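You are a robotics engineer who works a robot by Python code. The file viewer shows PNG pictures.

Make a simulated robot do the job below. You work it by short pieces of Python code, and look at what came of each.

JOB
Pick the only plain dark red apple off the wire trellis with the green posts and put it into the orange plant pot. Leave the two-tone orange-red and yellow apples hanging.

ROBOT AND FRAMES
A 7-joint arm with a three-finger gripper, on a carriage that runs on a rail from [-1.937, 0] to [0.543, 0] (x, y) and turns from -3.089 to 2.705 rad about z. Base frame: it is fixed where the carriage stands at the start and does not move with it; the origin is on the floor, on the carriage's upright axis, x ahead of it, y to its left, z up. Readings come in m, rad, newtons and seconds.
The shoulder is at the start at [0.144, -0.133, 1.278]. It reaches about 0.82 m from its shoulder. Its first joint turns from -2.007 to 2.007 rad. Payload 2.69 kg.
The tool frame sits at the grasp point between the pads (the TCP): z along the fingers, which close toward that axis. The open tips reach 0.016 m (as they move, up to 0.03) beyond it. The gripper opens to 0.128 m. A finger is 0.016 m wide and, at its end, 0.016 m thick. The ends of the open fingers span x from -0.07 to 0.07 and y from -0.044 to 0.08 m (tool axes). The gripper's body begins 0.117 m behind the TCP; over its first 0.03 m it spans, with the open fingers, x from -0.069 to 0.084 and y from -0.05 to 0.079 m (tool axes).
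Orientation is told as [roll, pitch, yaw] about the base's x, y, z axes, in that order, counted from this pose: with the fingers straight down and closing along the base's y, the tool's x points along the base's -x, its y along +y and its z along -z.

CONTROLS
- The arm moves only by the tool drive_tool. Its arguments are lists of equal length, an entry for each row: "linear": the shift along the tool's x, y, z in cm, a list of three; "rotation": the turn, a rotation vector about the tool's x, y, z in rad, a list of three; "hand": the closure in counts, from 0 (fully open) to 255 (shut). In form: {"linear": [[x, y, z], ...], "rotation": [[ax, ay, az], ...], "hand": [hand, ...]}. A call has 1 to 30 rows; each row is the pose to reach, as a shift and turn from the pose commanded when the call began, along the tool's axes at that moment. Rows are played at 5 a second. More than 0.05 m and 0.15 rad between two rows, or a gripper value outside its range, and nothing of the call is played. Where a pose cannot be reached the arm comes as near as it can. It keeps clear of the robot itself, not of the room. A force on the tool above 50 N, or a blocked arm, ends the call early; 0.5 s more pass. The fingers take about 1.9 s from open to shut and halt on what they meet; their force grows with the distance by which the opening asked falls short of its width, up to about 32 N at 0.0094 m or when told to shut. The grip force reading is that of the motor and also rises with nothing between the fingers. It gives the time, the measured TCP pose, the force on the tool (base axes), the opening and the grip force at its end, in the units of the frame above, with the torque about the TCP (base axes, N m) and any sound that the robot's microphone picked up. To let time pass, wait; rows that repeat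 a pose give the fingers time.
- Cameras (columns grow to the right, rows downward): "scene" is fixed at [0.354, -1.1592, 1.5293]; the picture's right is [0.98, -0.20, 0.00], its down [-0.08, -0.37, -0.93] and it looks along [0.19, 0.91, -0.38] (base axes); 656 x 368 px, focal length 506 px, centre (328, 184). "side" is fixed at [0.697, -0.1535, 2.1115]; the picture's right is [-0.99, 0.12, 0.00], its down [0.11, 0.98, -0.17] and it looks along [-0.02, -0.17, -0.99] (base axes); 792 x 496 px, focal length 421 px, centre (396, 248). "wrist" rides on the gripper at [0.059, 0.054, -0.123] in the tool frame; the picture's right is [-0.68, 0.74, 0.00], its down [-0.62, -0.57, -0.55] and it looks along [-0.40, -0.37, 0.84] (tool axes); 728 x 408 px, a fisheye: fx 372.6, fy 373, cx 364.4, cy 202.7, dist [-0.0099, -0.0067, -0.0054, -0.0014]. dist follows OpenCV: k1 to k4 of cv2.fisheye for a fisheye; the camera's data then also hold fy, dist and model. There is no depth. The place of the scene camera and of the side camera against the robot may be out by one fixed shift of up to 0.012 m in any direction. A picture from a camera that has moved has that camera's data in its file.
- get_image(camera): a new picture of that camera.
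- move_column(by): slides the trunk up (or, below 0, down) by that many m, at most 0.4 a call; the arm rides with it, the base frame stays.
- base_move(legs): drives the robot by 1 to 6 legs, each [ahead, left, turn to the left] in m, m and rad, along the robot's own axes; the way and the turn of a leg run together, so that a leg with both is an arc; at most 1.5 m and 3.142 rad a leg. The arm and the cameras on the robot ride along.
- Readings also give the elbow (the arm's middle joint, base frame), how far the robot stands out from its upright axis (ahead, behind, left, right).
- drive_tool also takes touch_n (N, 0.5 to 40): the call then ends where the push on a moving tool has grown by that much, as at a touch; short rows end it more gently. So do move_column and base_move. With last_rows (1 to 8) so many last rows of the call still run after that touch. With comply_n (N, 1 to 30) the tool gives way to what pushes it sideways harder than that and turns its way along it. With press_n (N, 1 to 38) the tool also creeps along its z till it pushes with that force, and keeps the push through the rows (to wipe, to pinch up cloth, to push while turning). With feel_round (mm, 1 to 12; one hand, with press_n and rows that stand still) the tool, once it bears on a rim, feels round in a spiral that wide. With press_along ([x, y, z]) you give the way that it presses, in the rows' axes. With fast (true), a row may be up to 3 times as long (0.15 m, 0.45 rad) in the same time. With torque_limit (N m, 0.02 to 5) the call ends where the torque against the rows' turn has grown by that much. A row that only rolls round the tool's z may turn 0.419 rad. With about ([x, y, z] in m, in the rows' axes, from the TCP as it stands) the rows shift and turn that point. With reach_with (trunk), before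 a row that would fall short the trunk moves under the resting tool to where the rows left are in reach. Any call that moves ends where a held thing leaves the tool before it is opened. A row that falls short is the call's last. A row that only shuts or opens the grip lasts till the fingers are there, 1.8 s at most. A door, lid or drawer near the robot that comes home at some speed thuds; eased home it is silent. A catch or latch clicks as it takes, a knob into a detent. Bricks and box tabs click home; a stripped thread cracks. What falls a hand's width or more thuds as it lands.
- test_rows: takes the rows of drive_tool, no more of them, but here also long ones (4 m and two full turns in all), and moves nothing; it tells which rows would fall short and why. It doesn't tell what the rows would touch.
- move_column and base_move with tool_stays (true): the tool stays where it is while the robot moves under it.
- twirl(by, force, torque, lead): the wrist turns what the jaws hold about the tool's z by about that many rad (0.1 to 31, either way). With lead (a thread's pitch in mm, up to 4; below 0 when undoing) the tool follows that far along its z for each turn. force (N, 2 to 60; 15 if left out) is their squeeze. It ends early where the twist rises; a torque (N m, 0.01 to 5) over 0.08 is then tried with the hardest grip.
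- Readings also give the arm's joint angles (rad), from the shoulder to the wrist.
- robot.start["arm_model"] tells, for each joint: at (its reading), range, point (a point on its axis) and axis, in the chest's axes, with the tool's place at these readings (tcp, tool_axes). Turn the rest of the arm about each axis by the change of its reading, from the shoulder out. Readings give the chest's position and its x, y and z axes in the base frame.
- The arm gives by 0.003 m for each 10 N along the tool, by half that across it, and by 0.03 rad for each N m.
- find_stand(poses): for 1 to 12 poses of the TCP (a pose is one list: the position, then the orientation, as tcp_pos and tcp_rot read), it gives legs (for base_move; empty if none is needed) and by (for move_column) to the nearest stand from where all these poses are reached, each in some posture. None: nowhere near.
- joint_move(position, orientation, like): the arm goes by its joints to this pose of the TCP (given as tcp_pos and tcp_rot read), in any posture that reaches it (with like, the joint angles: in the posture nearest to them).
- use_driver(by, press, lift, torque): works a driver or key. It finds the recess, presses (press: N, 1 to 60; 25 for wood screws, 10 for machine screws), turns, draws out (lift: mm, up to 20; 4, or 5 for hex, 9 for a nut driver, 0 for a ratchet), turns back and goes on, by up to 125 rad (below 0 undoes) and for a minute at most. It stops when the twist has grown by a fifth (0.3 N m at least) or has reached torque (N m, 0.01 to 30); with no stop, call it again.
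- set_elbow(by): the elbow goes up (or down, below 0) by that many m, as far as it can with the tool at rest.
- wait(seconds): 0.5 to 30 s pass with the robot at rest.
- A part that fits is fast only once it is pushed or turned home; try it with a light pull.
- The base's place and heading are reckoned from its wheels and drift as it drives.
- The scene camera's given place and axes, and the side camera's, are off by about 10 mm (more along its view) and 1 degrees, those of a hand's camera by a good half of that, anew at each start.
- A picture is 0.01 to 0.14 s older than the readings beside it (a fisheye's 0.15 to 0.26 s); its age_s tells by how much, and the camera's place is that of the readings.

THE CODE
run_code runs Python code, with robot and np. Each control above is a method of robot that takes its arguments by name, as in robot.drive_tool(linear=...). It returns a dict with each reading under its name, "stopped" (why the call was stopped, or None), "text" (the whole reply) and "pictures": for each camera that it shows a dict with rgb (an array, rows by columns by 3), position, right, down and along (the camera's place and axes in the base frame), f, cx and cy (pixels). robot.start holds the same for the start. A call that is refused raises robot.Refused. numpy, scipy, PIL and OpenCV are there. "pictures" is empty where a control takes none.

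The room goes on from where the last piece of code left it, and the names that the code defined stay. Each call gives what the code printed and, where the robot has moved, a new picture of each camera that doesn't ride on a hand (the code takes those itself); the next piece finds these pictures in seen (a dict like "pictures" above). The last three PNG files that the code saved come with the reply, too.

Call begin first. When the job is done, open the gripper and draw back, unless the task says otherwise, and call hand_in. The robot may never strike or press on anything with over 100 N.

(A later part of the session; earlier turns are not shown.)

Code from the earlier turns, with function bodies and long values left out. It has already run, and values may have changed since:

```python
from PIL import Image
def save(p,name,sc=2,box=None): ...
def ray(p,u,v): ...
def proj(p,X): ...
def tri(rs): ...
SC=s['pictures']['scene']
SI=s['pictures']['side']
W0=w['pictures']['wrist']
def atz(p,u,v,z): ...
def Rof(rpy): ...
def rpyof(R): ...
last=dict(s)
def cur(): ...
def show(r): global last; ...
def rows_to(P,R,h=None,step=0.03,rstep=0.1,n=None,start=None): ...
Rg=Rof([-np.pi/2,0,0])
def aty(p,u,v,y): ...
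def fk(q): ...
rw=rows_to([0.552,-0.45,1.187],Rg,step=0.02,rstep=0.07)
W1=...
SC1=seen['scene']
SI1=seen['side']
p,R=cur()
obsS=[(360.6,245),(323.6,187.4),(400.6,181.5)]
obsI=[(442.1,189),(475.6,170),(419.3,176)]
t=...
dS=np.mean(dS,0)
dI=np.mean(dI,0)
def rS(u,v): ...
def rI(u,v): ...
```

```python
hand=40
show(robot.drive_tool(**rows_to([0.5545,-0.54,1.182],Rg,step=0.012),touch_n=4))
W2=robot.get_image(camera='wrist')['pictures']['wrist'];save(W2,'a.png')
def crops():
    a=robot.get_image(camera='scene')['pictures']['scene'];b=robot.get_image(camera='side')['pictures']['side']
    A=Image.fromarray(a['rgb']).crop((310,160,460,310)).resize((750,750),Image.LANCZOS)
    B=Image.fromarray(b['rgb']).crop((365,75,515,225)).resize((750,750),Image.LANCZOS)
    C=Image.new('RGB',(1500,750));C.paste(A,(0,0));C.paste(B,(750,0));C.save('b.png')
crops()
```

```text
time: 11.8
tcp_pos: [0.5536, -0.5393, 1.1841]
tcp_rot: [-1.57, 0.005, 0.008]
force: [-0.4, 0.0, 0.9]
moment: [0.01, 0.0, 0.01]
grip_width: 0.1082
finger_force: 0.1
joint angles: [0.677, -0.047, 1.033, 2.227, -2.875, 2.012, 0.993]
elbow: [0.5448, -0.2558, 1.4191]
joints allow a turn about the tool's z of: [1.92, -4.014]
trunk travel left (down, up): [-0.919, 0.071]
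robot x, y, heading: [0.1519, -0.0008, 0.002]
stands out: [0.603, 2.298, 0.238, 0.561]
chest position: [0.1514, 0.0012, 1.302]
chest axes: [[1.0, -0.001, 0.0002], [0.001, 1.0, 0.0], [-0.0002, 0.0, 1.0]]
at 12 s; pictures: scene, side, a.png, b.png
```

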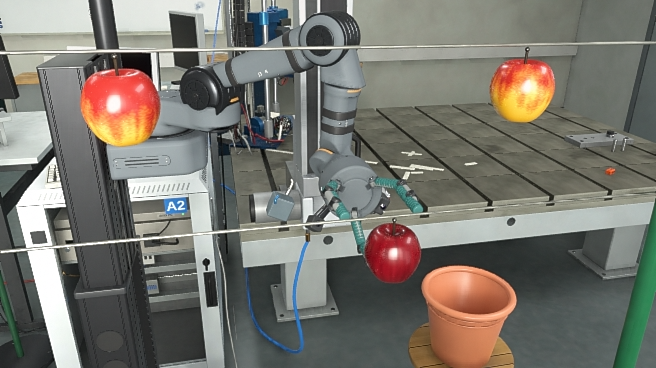

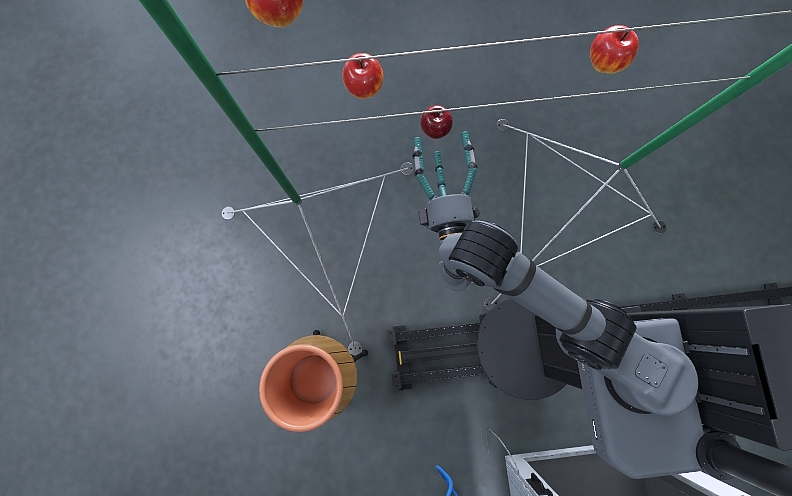

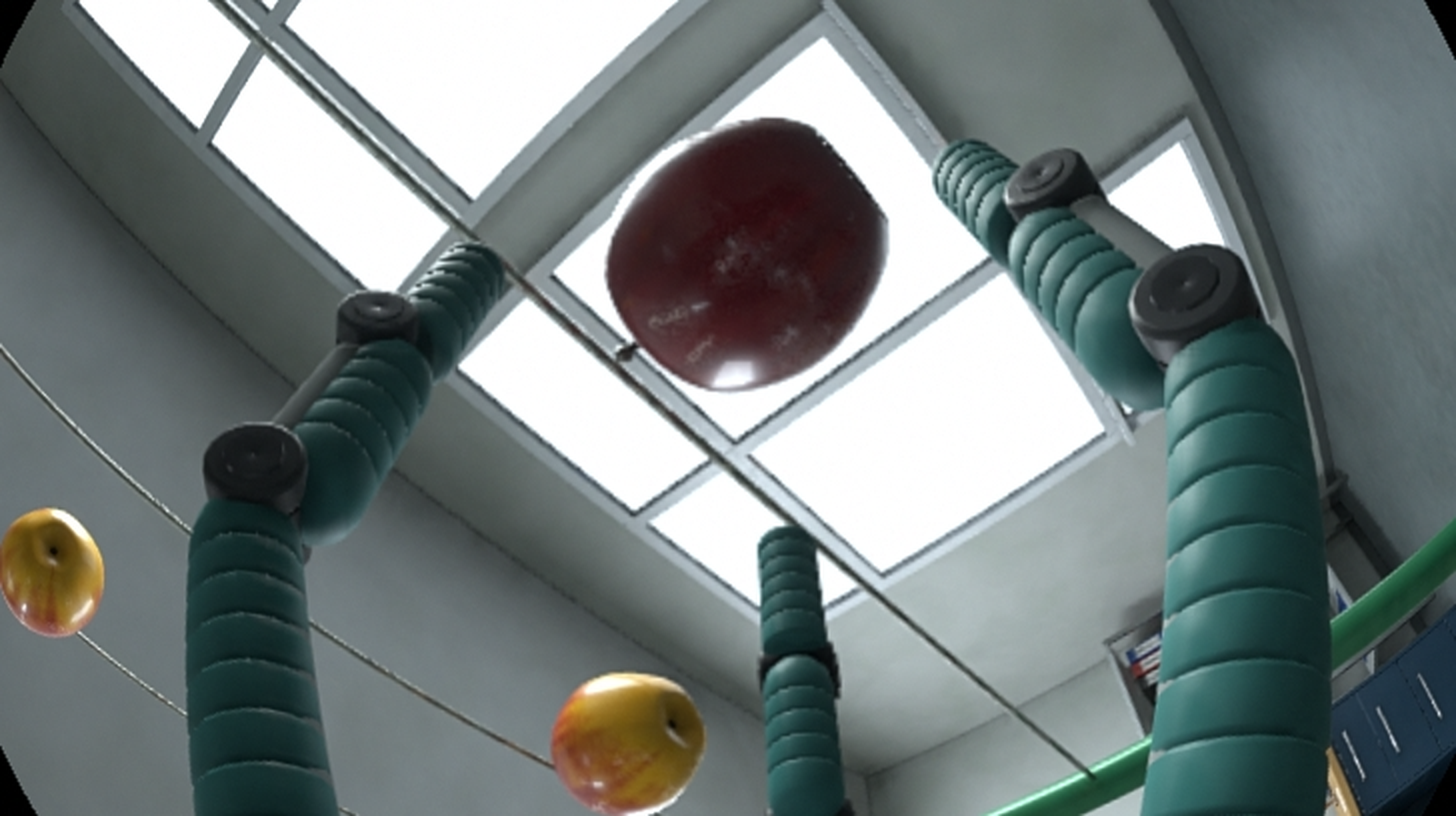

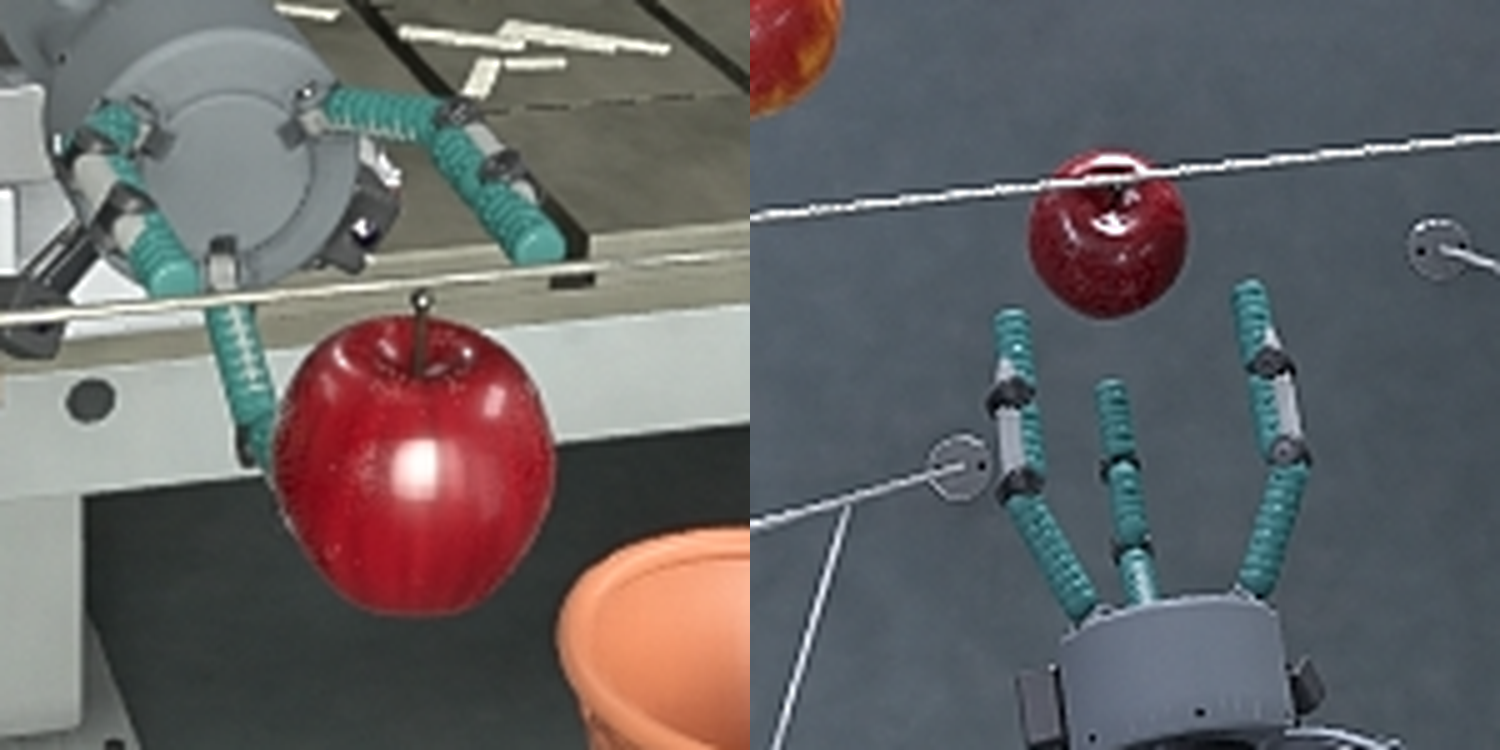

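```python
print('red',tri([rS(392.7,253),rI(436.7,122),ray(W1,372.5,86),ray(W2,372,127)]))
print('knob',tri([rS(394.4,220),rI(438,111),ray(W1,328,125.5),ray(W2,312.5,176)]))
show(robot.drive_tool(**rows_to([0.5545,-0.613,1.182],Rg,step=0.006),touch_n=3))
W3=robot.get_image(camera='wrist')['pictures']['wrist'];save(W3,'a.png');crops()
```

```text
red (array([ 0.5547, -0.6106,  1.1793]), [0.0028, 0.0004, 0.0023, 0.0012], [0.681, 1.048, 0.293, 0.21])
knob (array([ 0.5549, -0.6127,  1.2285]), [0.0029, 0.0013, 0.002, 0.002], [0.655, 1.005, 0.307, 0.228])
time: 15.1
tcp_pos: [0.5543, -0.6127, 1.181]
tcp_rot: [-1.572, -0.005, -0.003]
force: [0.5, -0.4, -0.4]
moment: [0.0, -0.01, -0.01]
grip_width: 0.1082
finger_force: 0.0
joint angles: [0.846, -0.12, 1.068, 1.988, -2.871, 1.836, 0.932]
elbow: [0.5144, -0.2946, 1.4087]
joints allow a turn about the tool's z of: [2.094, -3.84]
trunk travel left (down, up): [-0.919, 0.071]
robot x, y, heading: [0.1519, -0.0008, 0.002]
stands out: [0.603, 2.298, 0.238, 0.635]
chest position: [0.1515, 0.001, 1.302]
chest axes: [[1.0, -0.001, 0.0001], [0.001, 1.0, 0.0001], [-0.0001, -0.0001, 1.0]]
at 15 s; pictures: scene, side, a.png, b.png
```

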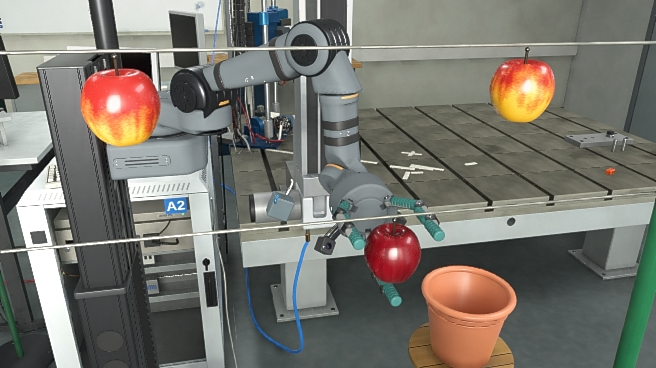

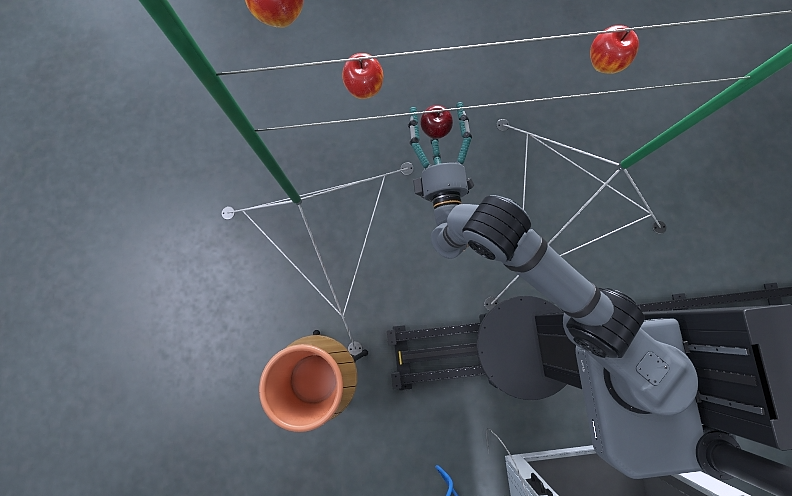

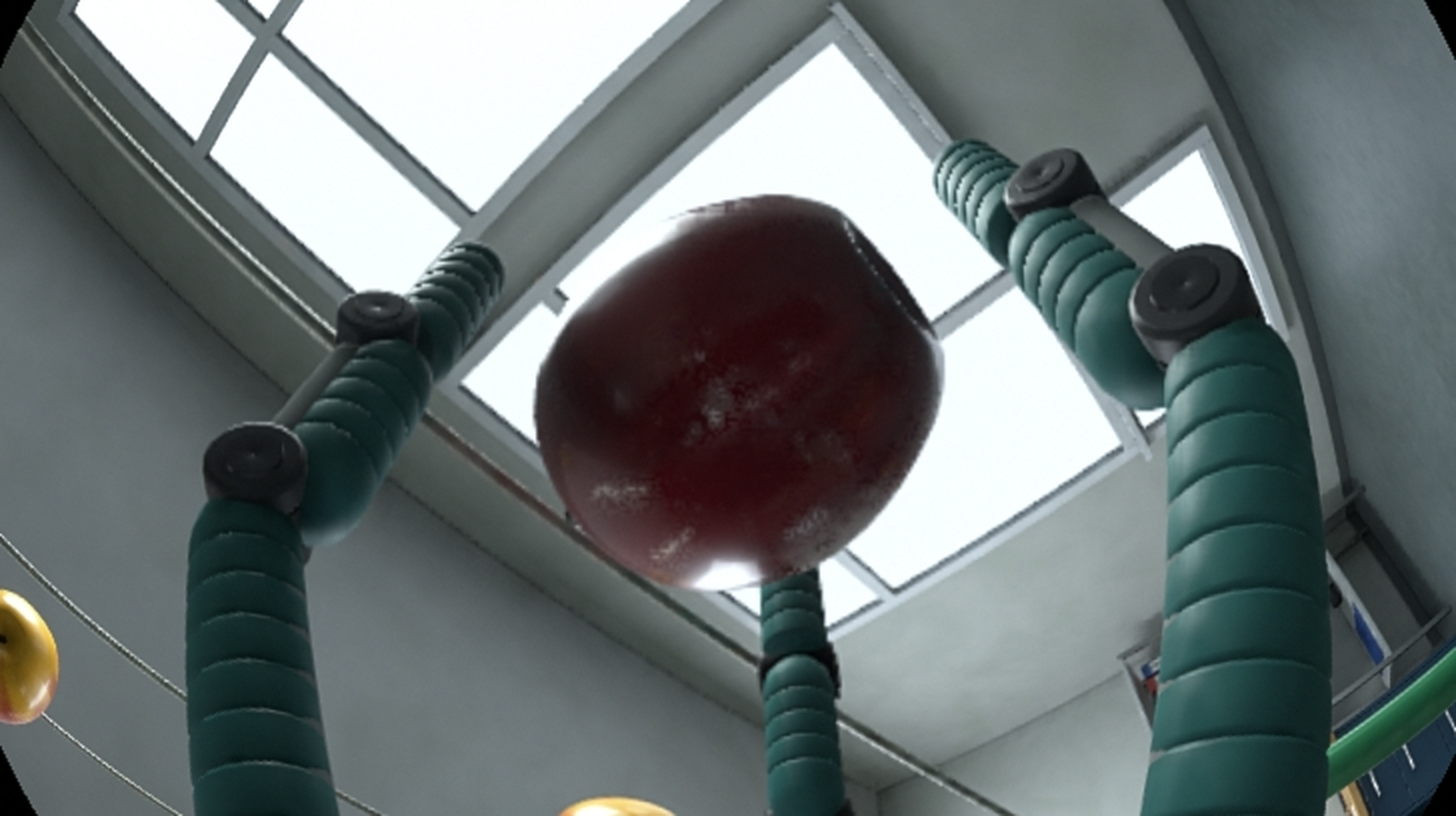

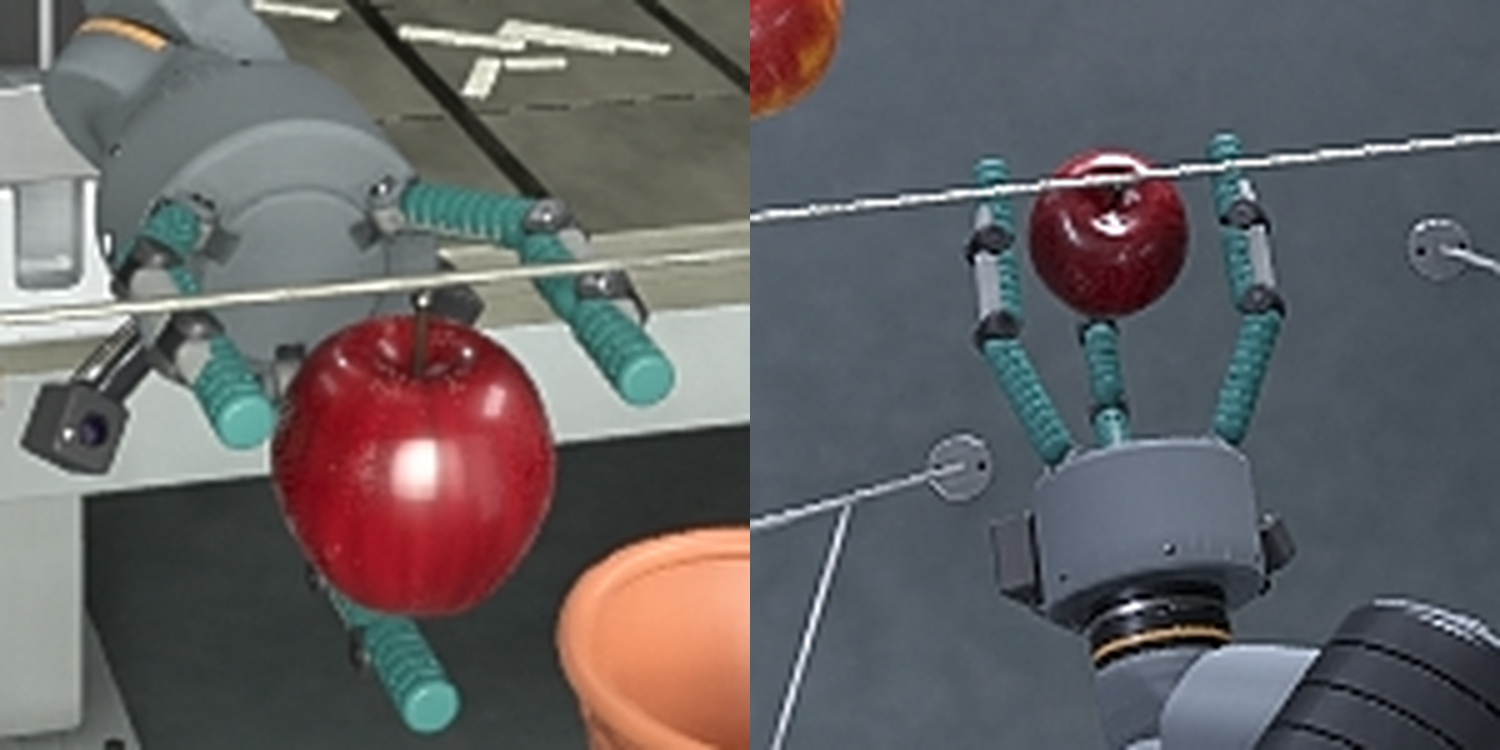

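```python
def brief(r):
    global last
    last=r
    print(r['time'],'pos',r['tcp_pos'],'rot',r['tcp_rot'],'F',r['force'],'M',r['moment'],'w',r['grip_width'],'ff',r['finger_force'],'stop',r['stopped'],[l for l in r['text'].split('\n') if 'sound' in l or 'heard' in l])
def grip(h,n=3):
    global hand
    hand=h
    r=robot.drive_tool(linear=[[0,0,0]]*n,rotation=[[0,0,0]]*n,hand=[h]*n);brief(r);return r
for h in [70,85,93,101,109,117]:
    r=grip(h)
    if r['finger_force']>14 or np.linalg.norm(r['force'])>6: break
W3=robot.get_image(camera='wrist')['pictures']['wrist'];save(W3,'a.png');crops()
```

```text
16.3 pos [0.5547, -0.6122, 1.1814] rot [-1.572, -0.005, -0.003] F [0.1, 0.4, 0.6] M [0.0, -0.04, 0.02] w 0.0929 ff 0.0 stop None []
17.3 pos [0.5547, -0.6122, 1.1814] rot [-1.572, -0.005, -0.003] F [-0.3, 0.5, -0.1] M [0.0, 0.01, -0.02] w 0.0849 ff 0.2 stop None []
18.1 pos [0.5556, -0.6116, 1.1805] rot [-1.572, -0.005, -0.003] F [0.4, 0.8, 0.6] M [0.02, 0.0, -0.02] w 0.0807 ff 0.0 stop None []
18.9 pos [0.5556, -0.6117, 1.1805] rot [-1.572, -0.005, -0.003] F [-0.7, -0.1, 0.0] M [0.02, -0.02, -0.03] w 0.0773 ff 0.5 stop None []
19.7 pos [0.5556, -0.6115, 1.1806] rot [-1.572, -0.005, -0.003] F [0.4, -0.1, 0.6] M [-0.04, 0.0, -0.01] w 0.0757 ff 9.4 stop None []
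20.7 pos [0.5556, -0.6115, 1.1807] rot [-1.575, -0.005, -0.003] F [0.0, 0.6, 0.3] M [-0.03, 0.01, 0.0] w 0.0756 ff 21.2 stop None []
at 21 s; pictures: scene, side, a.png, b.png
```

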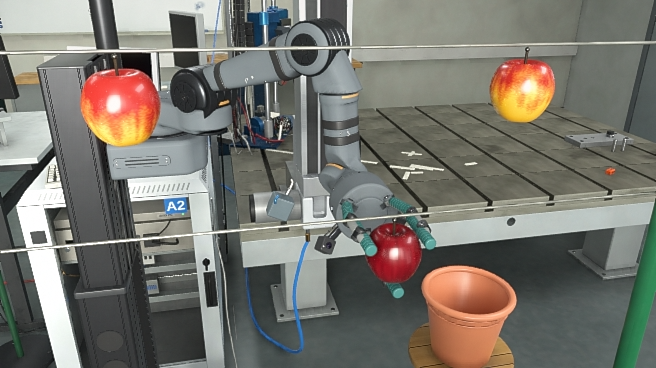

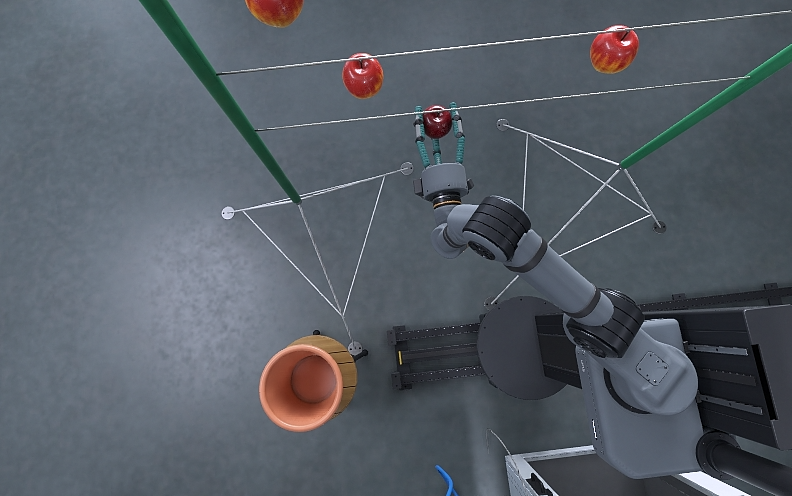

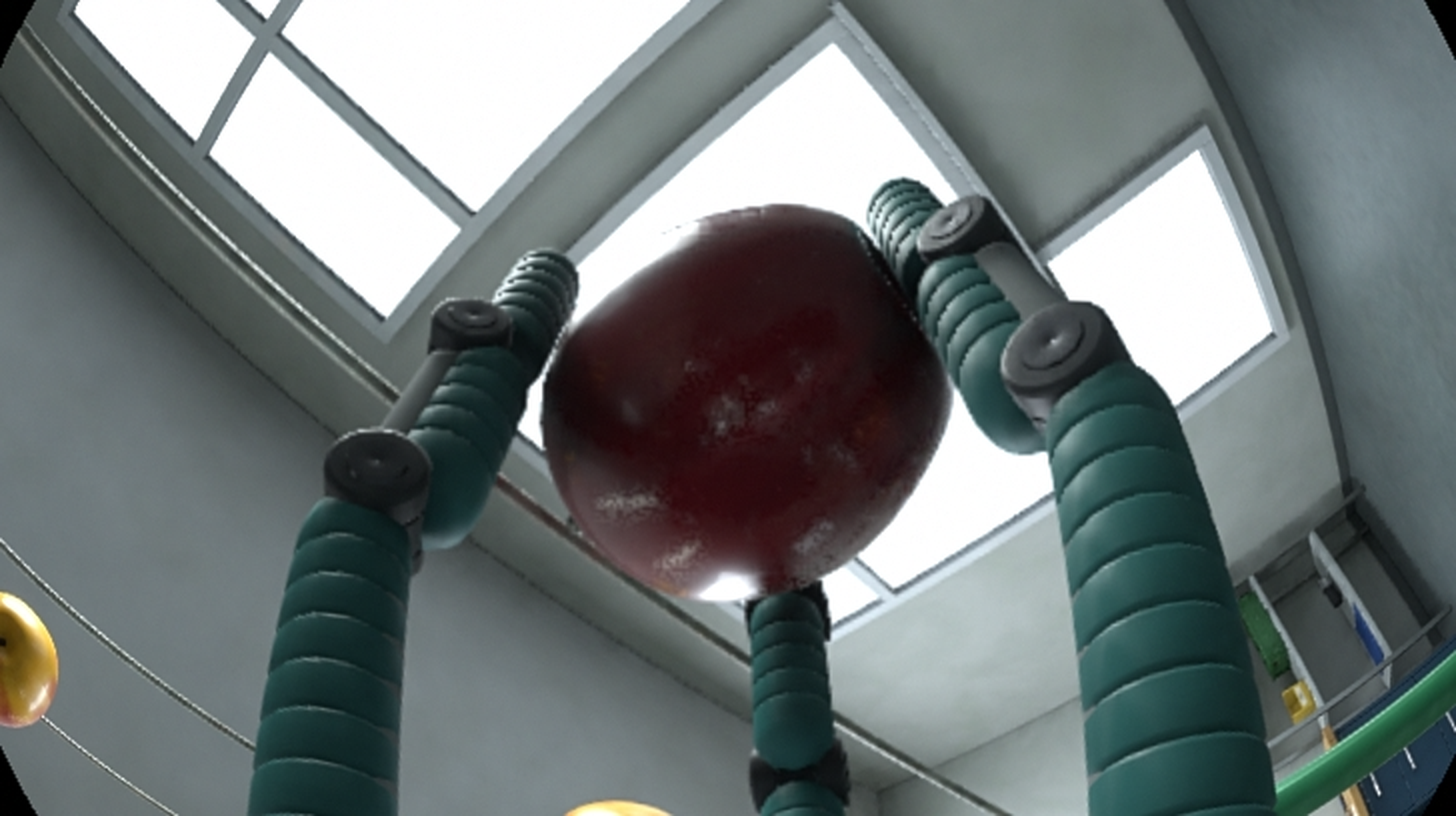

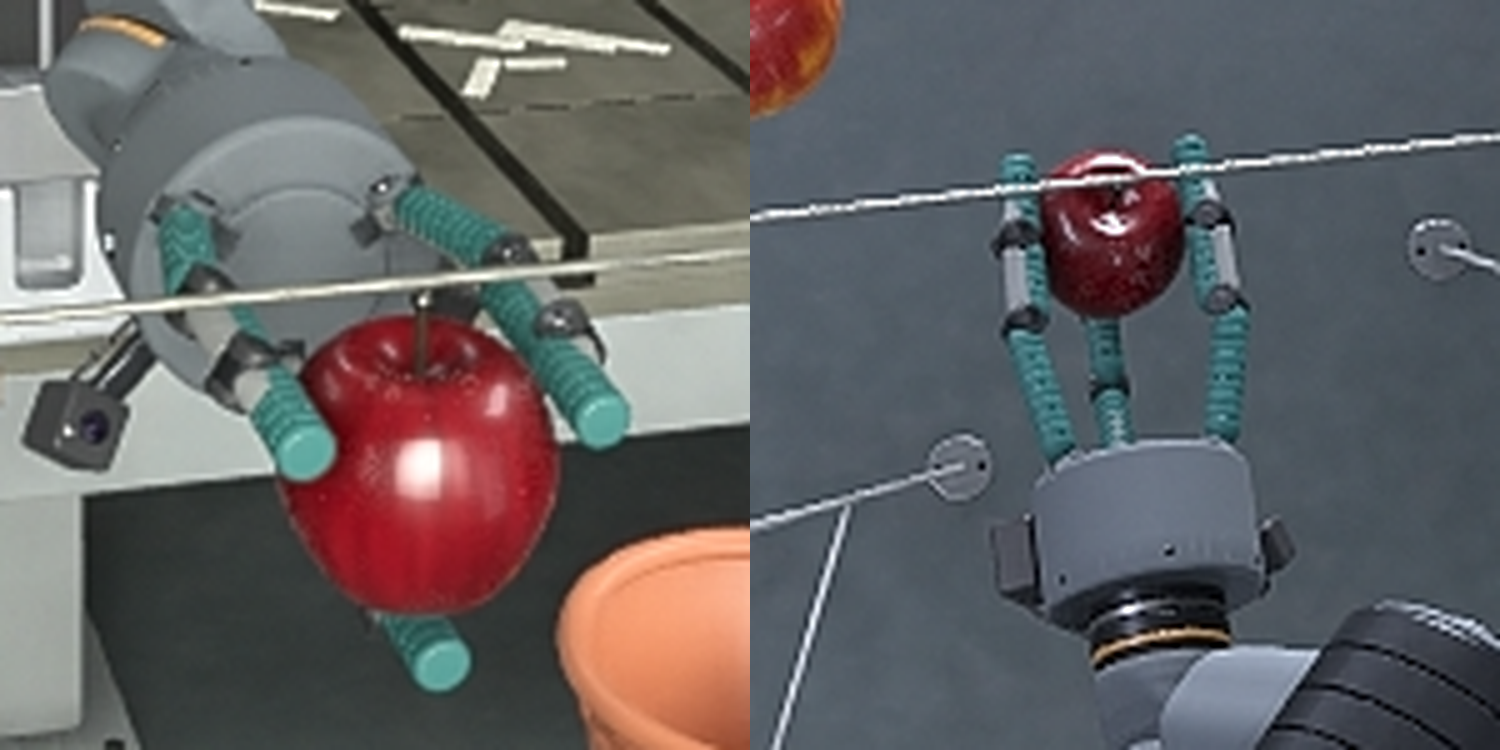

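```python
def rel(d,n,rv=(0,0,0),**kw):
    p,R=cur();d=R.T@np.array(d,float);rv=R.T@np.array(rv,float)
    r=robot.drive_tool(linear=[(d*100*(i+1)/n).tolist() for i in range(n)],rotation=[(rv*(i+1)/n).tolist() for i in range(n)],hand=[hand]*n,**kw)
    brief(r);return r
r=rel([0,0,-0.015],15,touch_n=8);print(r['text'])
W3=robot.get_image(camera='wrist')['pictures']['wrist'];save(W3,'a.png');crops()
```

```text
24.2 pos [0.5539, -0.6118, 1.1655] rot [-1.575, -0.003, -0.003] F [0.2, -0.7, -0.4] M [-0.04, -0.01, -0.01] w 0.0756 ff 20.9 stop None []
time: 24.2
tcp_pos: [0.5539, -0.6118, 1.1655]
tcp_rot: [-1.575, -0.003, -0.003]
force: [0.2, -0.7, -0.4]
moment: [-0.04, -0.01, -0.01]
grip_width: 0.0756
finger_force: 20.9
joint angles: [0.958, -0.284, 1.124, 1.941, -2.824, 1.847, 0.93]
elbow: [0.514, -0.2989, 1.3948]
joints allow a turn about the tool's z of: [2.094, -3.84]
trunk travel left (down, up): [-0.919, 0.071]
robot x, y, heading: [0.1519, -0.0008, 0.002]
stands out: [0.603, 2.298, 0.238, 0.641]
chest position: [0.1519, 0.0012, 1.3022]
chest axes: [[1.0, -0.0009, -0.0002], [0.0009, 1.0, 0.0], [0.0002, 0.0, 1.0]]
at 24 s; pictures: scene, side, a.png, b.png
```

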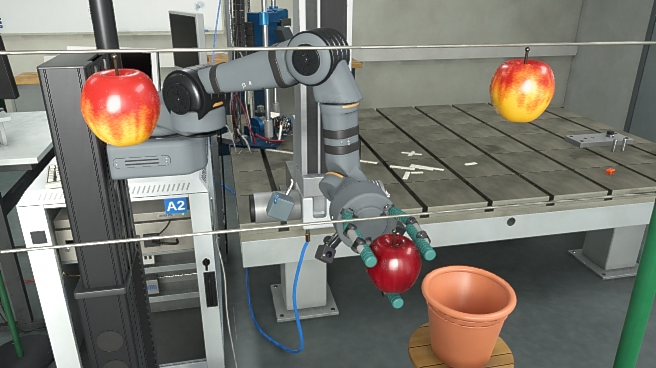

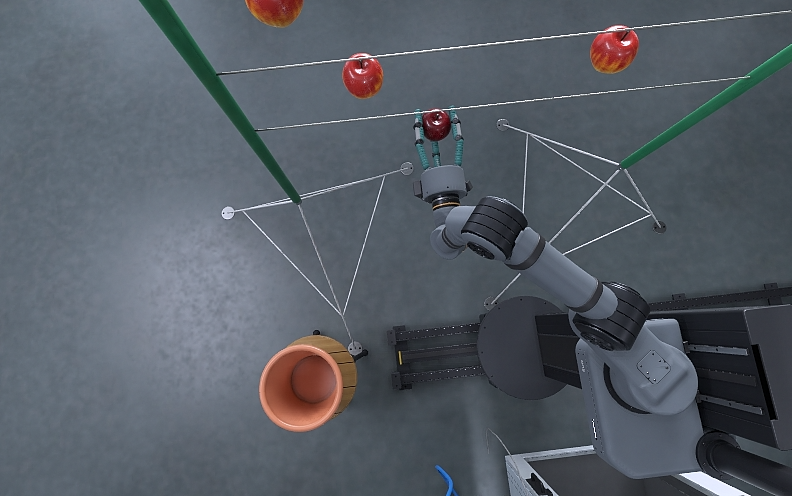

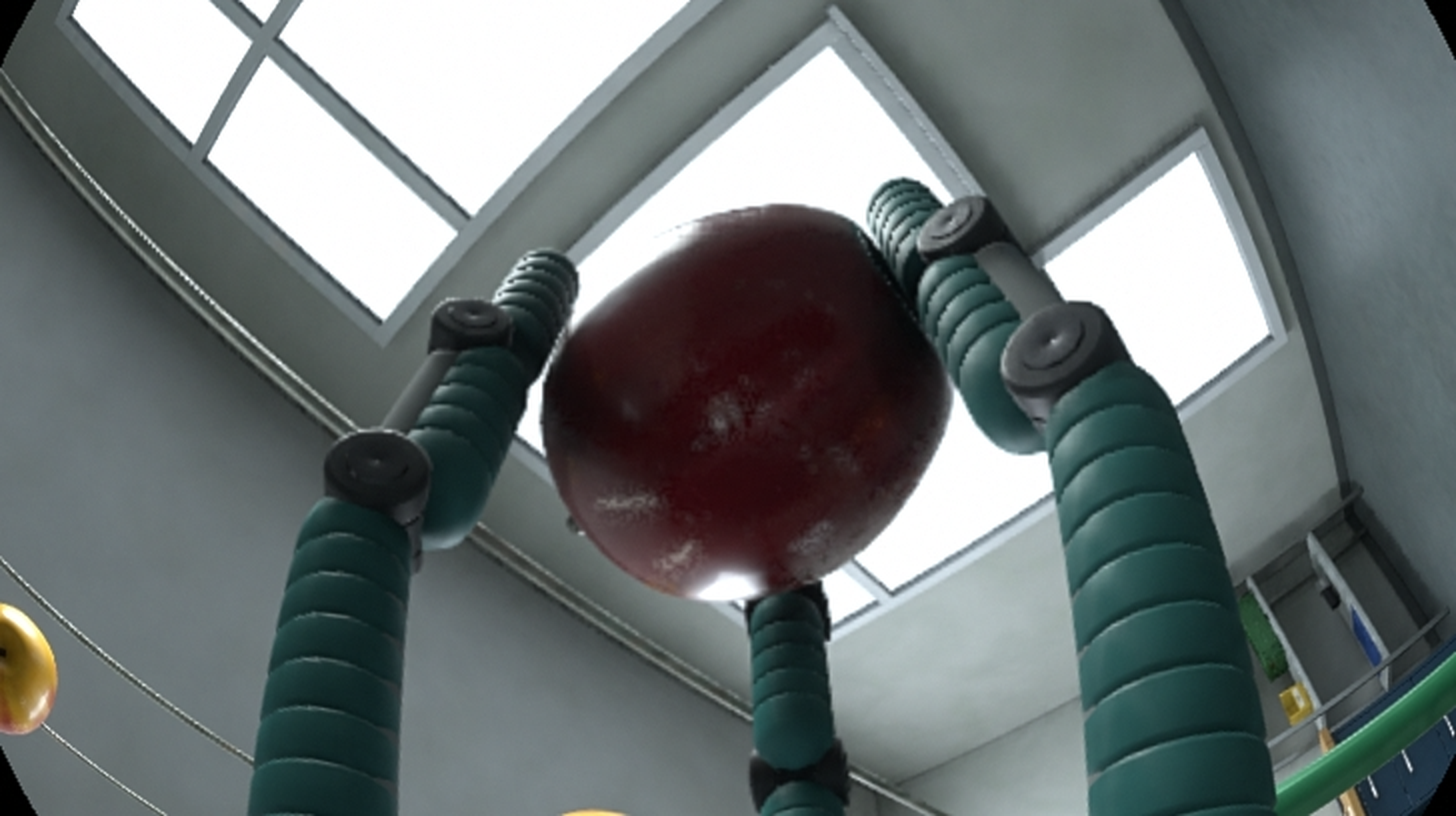

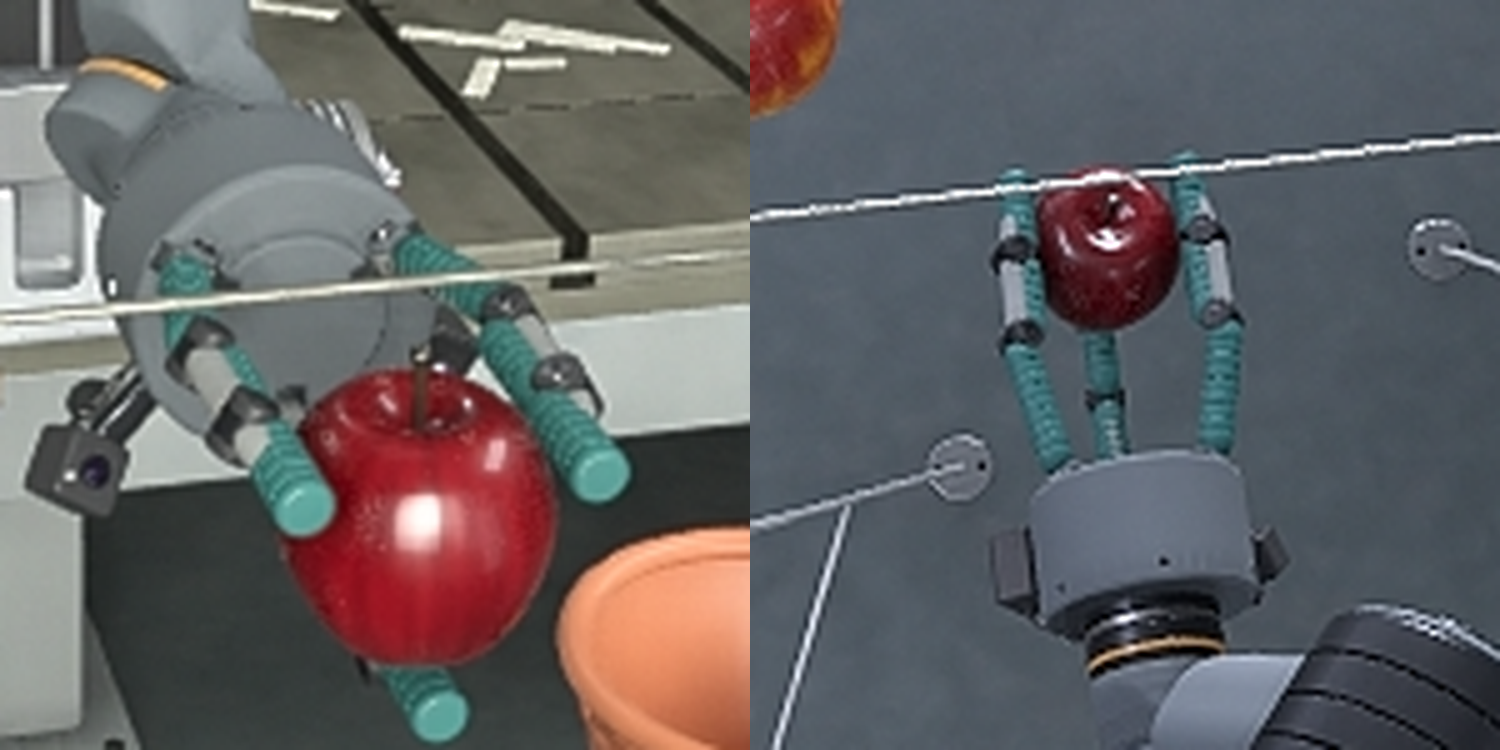

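```python
r=rel([0,0.16,-0.005],16,touch_n=6)
brief(robot.wait(seconds=1))
crops()
```

```text
31.1 pos [0.556, -0.4512, 1.1626] rot [-1.575, -0.003, -0.003] F [0.1, 0.7, 0.2] M [0.0, 0.0, -0.04] w 0.0756 ff 21.3 stop None []
32.1 pos [0.5552, -0.452, 1.1622] rot [-1.573, -0.005, -0.003] F [-0.1, 1.3, -0.3] M [0.0, 0.02, -0.01] w 0.0756 ff 21.0 stop None []
at 32 s; pictures: scene, side, b.png
```

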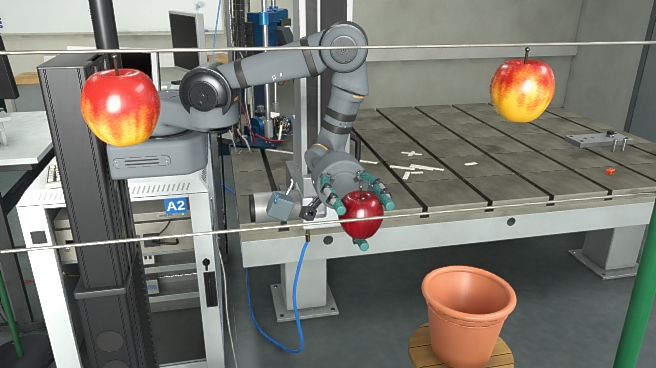

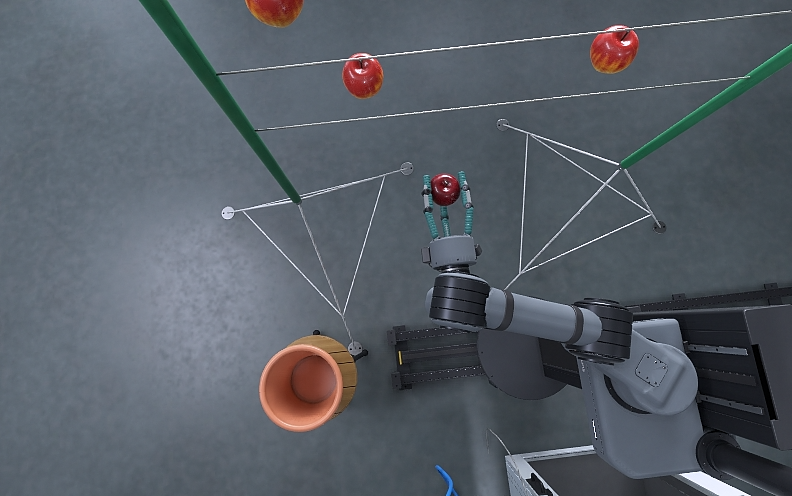

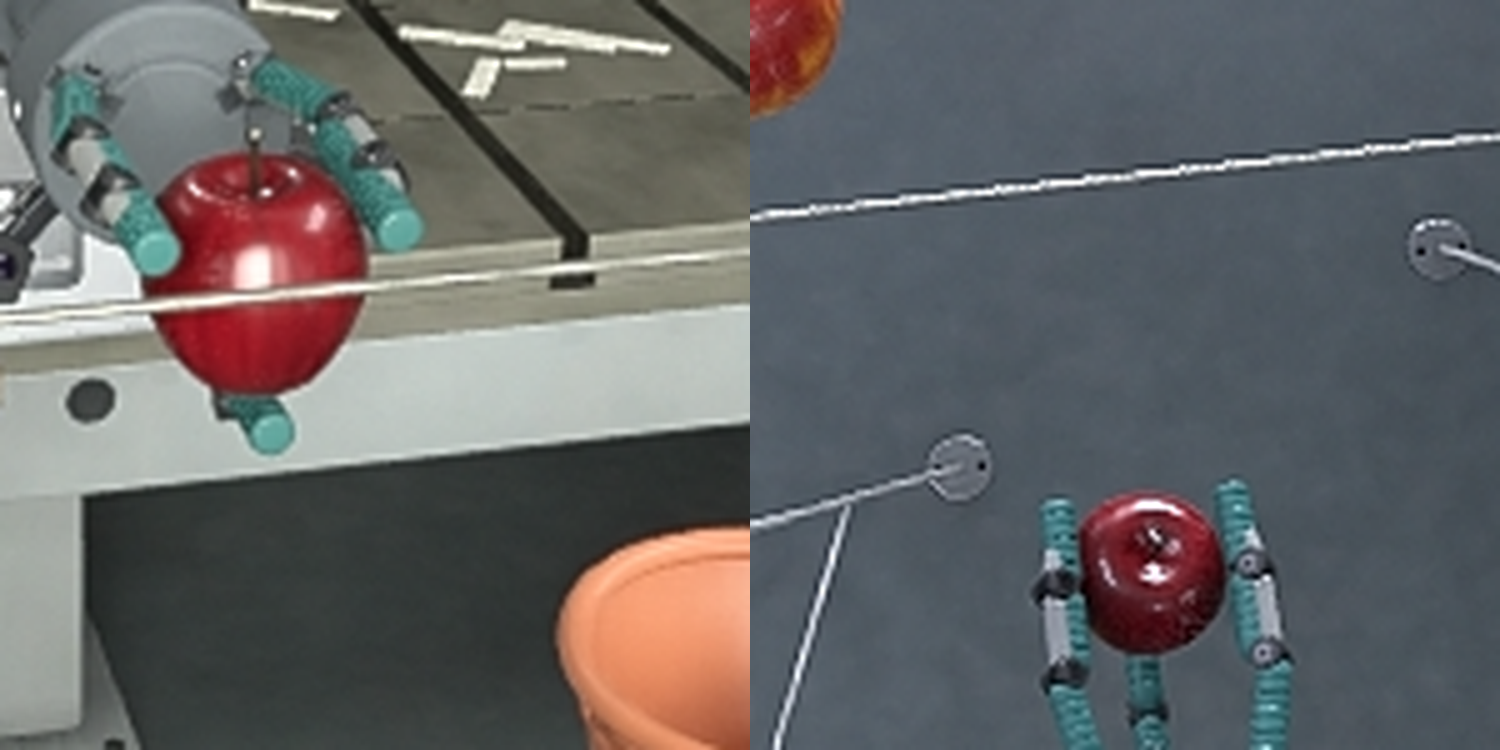

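```python
for P,yaw in [([0.66,-0.25,1.10],0),([0.66,-0.25,1.10],0.6),([0.68,-0.15,1.10],0.8),([0.68,-0.15,1.10],1.57)]:
    rw=rows_to(P,Rof([0,0,yaw]),step=0.02,rstep=0.075)
    print(P,yaw,len(rw['hand']),robot.test_rows(**rw)['text'])
for yaw in [0,0.8,1.57]:
    print(robot.find_stand(poses=[[1.05,0.03,0.72,0,0,yaw],[1.05,0.03,0.39,0,0,yaw]])['text'])
```

```text
[0.66, -0.25, 1.1] 0 21 every row is in reach
[0.66, -0.25, 1.1] 0.6 23 every row is in reach
[0.68, -0.15, 1.1] 0.8 24 every row is in reach
[0.68, -0.15, 1.1] 1.57 28 every row is in reach
legs: [[0.3741, 0.0003, 0.0]]
by: -0.4
legs: [[0.3741, 0.0003, 0.0]]
by: -0.4
legs: [[0.3741, 0.0003, 0.0]]
by: -0.4
at 32 s; pictures: scene, side
```

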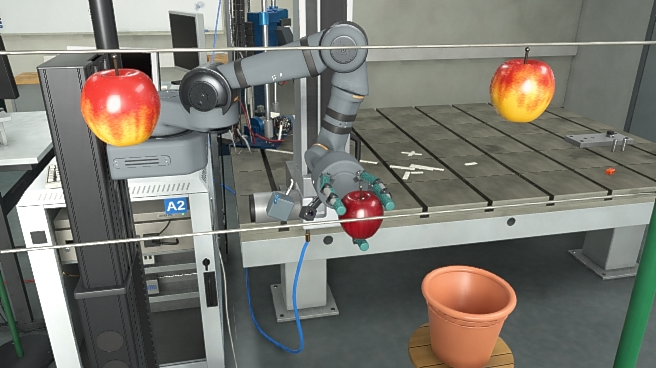

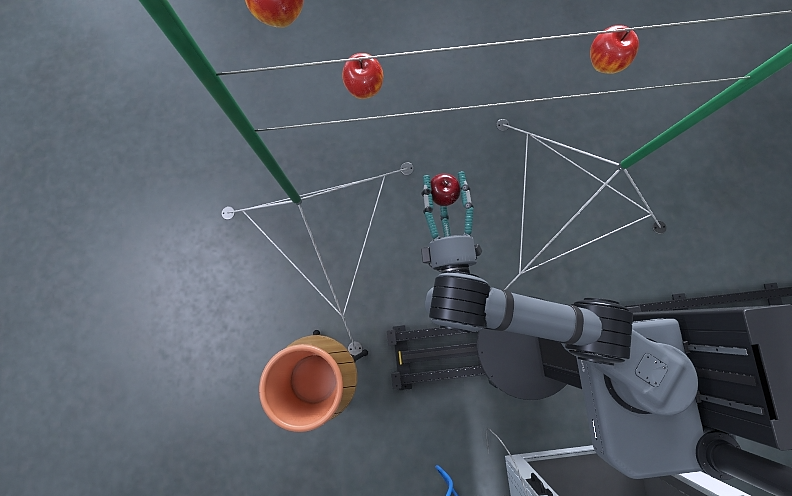

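```python
Rd=Rof([0,0,0.6])
show(robot.drive_tool(**rows_to([0.66,-0.22,1.05],Rd,n=30)))
W4=robot.get_image(camera='wrist')['pictures']['wrist'];save(W4,'a.png')
```

```text
time: 38.5
tcp_pos: [0.6595, -0.2191, 1.0511]
tcp_rot: [0.005, 0.004, 0.601]
force: [-0.3, 1.1, 0.1]
moment: [0.01, 0.02, 0.01]
grip_width: 0.0756
finger_force: 20.8
joint angles: [0.649, -0.284, 0.632, 1.967, -0.166, 0.639, -1.129]
elbow: [0.518, -0.1671, 1.5144]
joints allow a turn about the tool's z of: [4.363, -1.92]
trunk travel left (down, up): [-0.919, 0.071]
robot x, y, heading: [0.1519, -0.0008, 0.002]
stands out: [0.603, 2.298, 0.238, 0.289]
chest position: [0.15, -0.0002, 1.3006]
chest axes: [[1.0, -0.001, 0.0], [0.001, 1.0, 0.0001], [0.0, -0.0001, 1.0]]
at 38 s; pictures: scene, side, a.png
```

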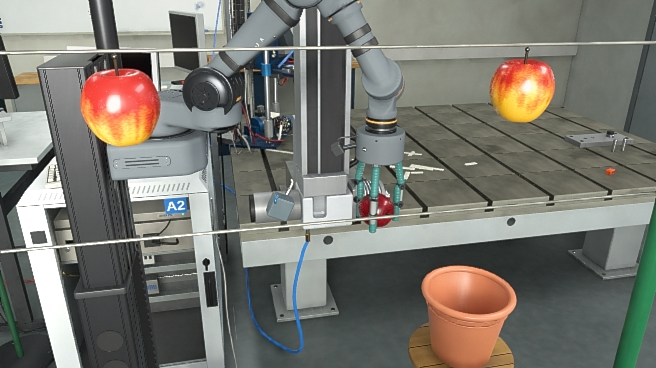

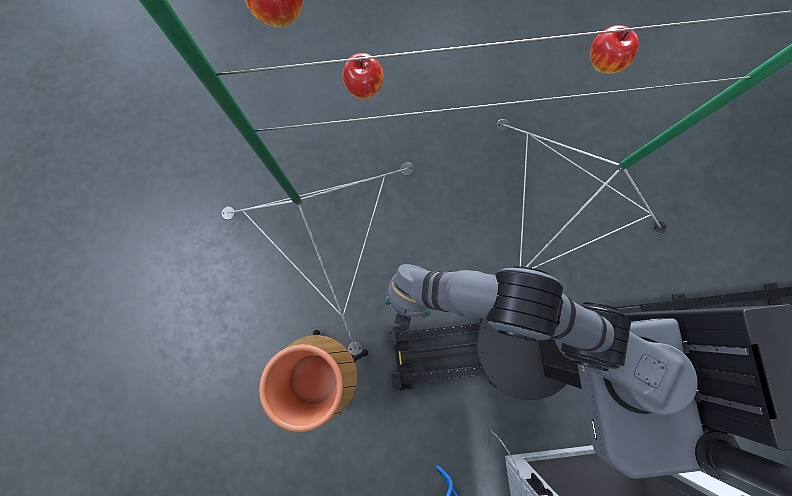

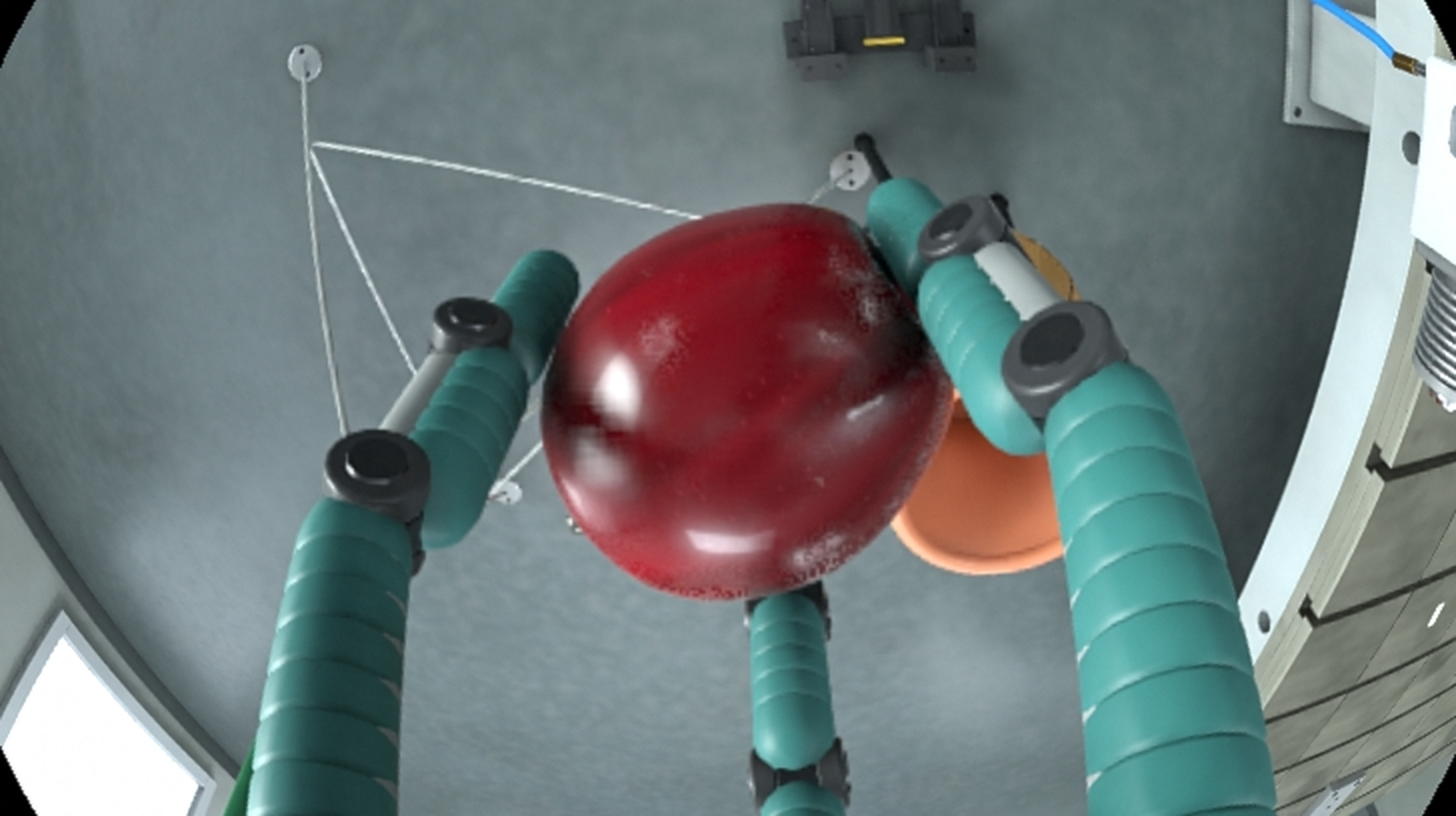

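```python
show(robot.base_move(legs=[[0.33,0,0]]))
W5=robot.get_image(camera='wrist')['pictures']['wrist'];save(W5,'a.png')
```

```text
time: 41.0
tcp_pos: [0.9864, -0.2183, 1.0498]
tcp_rot: [0.004, 0.006, 0.605]
force: [0.3, -0.1, -0.2]
moment: [0.0, 0.03, -0.01]
grip_width: 0.0756
finger_force: 20.7
joint angles: [0.649, -0.284, 0.632, 1.967, -0.168, 0.637, -1.127]
elbow: [0.8475, -0.1653, 1.5124]
trunk travel left (down, up): [-0.918, 0.072]
robot x, y, heading: [0.4771, -0.0002, -0.002]
stands out: [0.58, 2.624, 0.238, 0.289]
chest position: [0.4774, -0.0008, 1.3007]
chest axes: [[1.0, 0.0023, -0.0006], [-0.0023, 1.0, 0.0], [0.0006, 0.0, 1.0]]
at 41 s; pictures: scene, side, a.png
```

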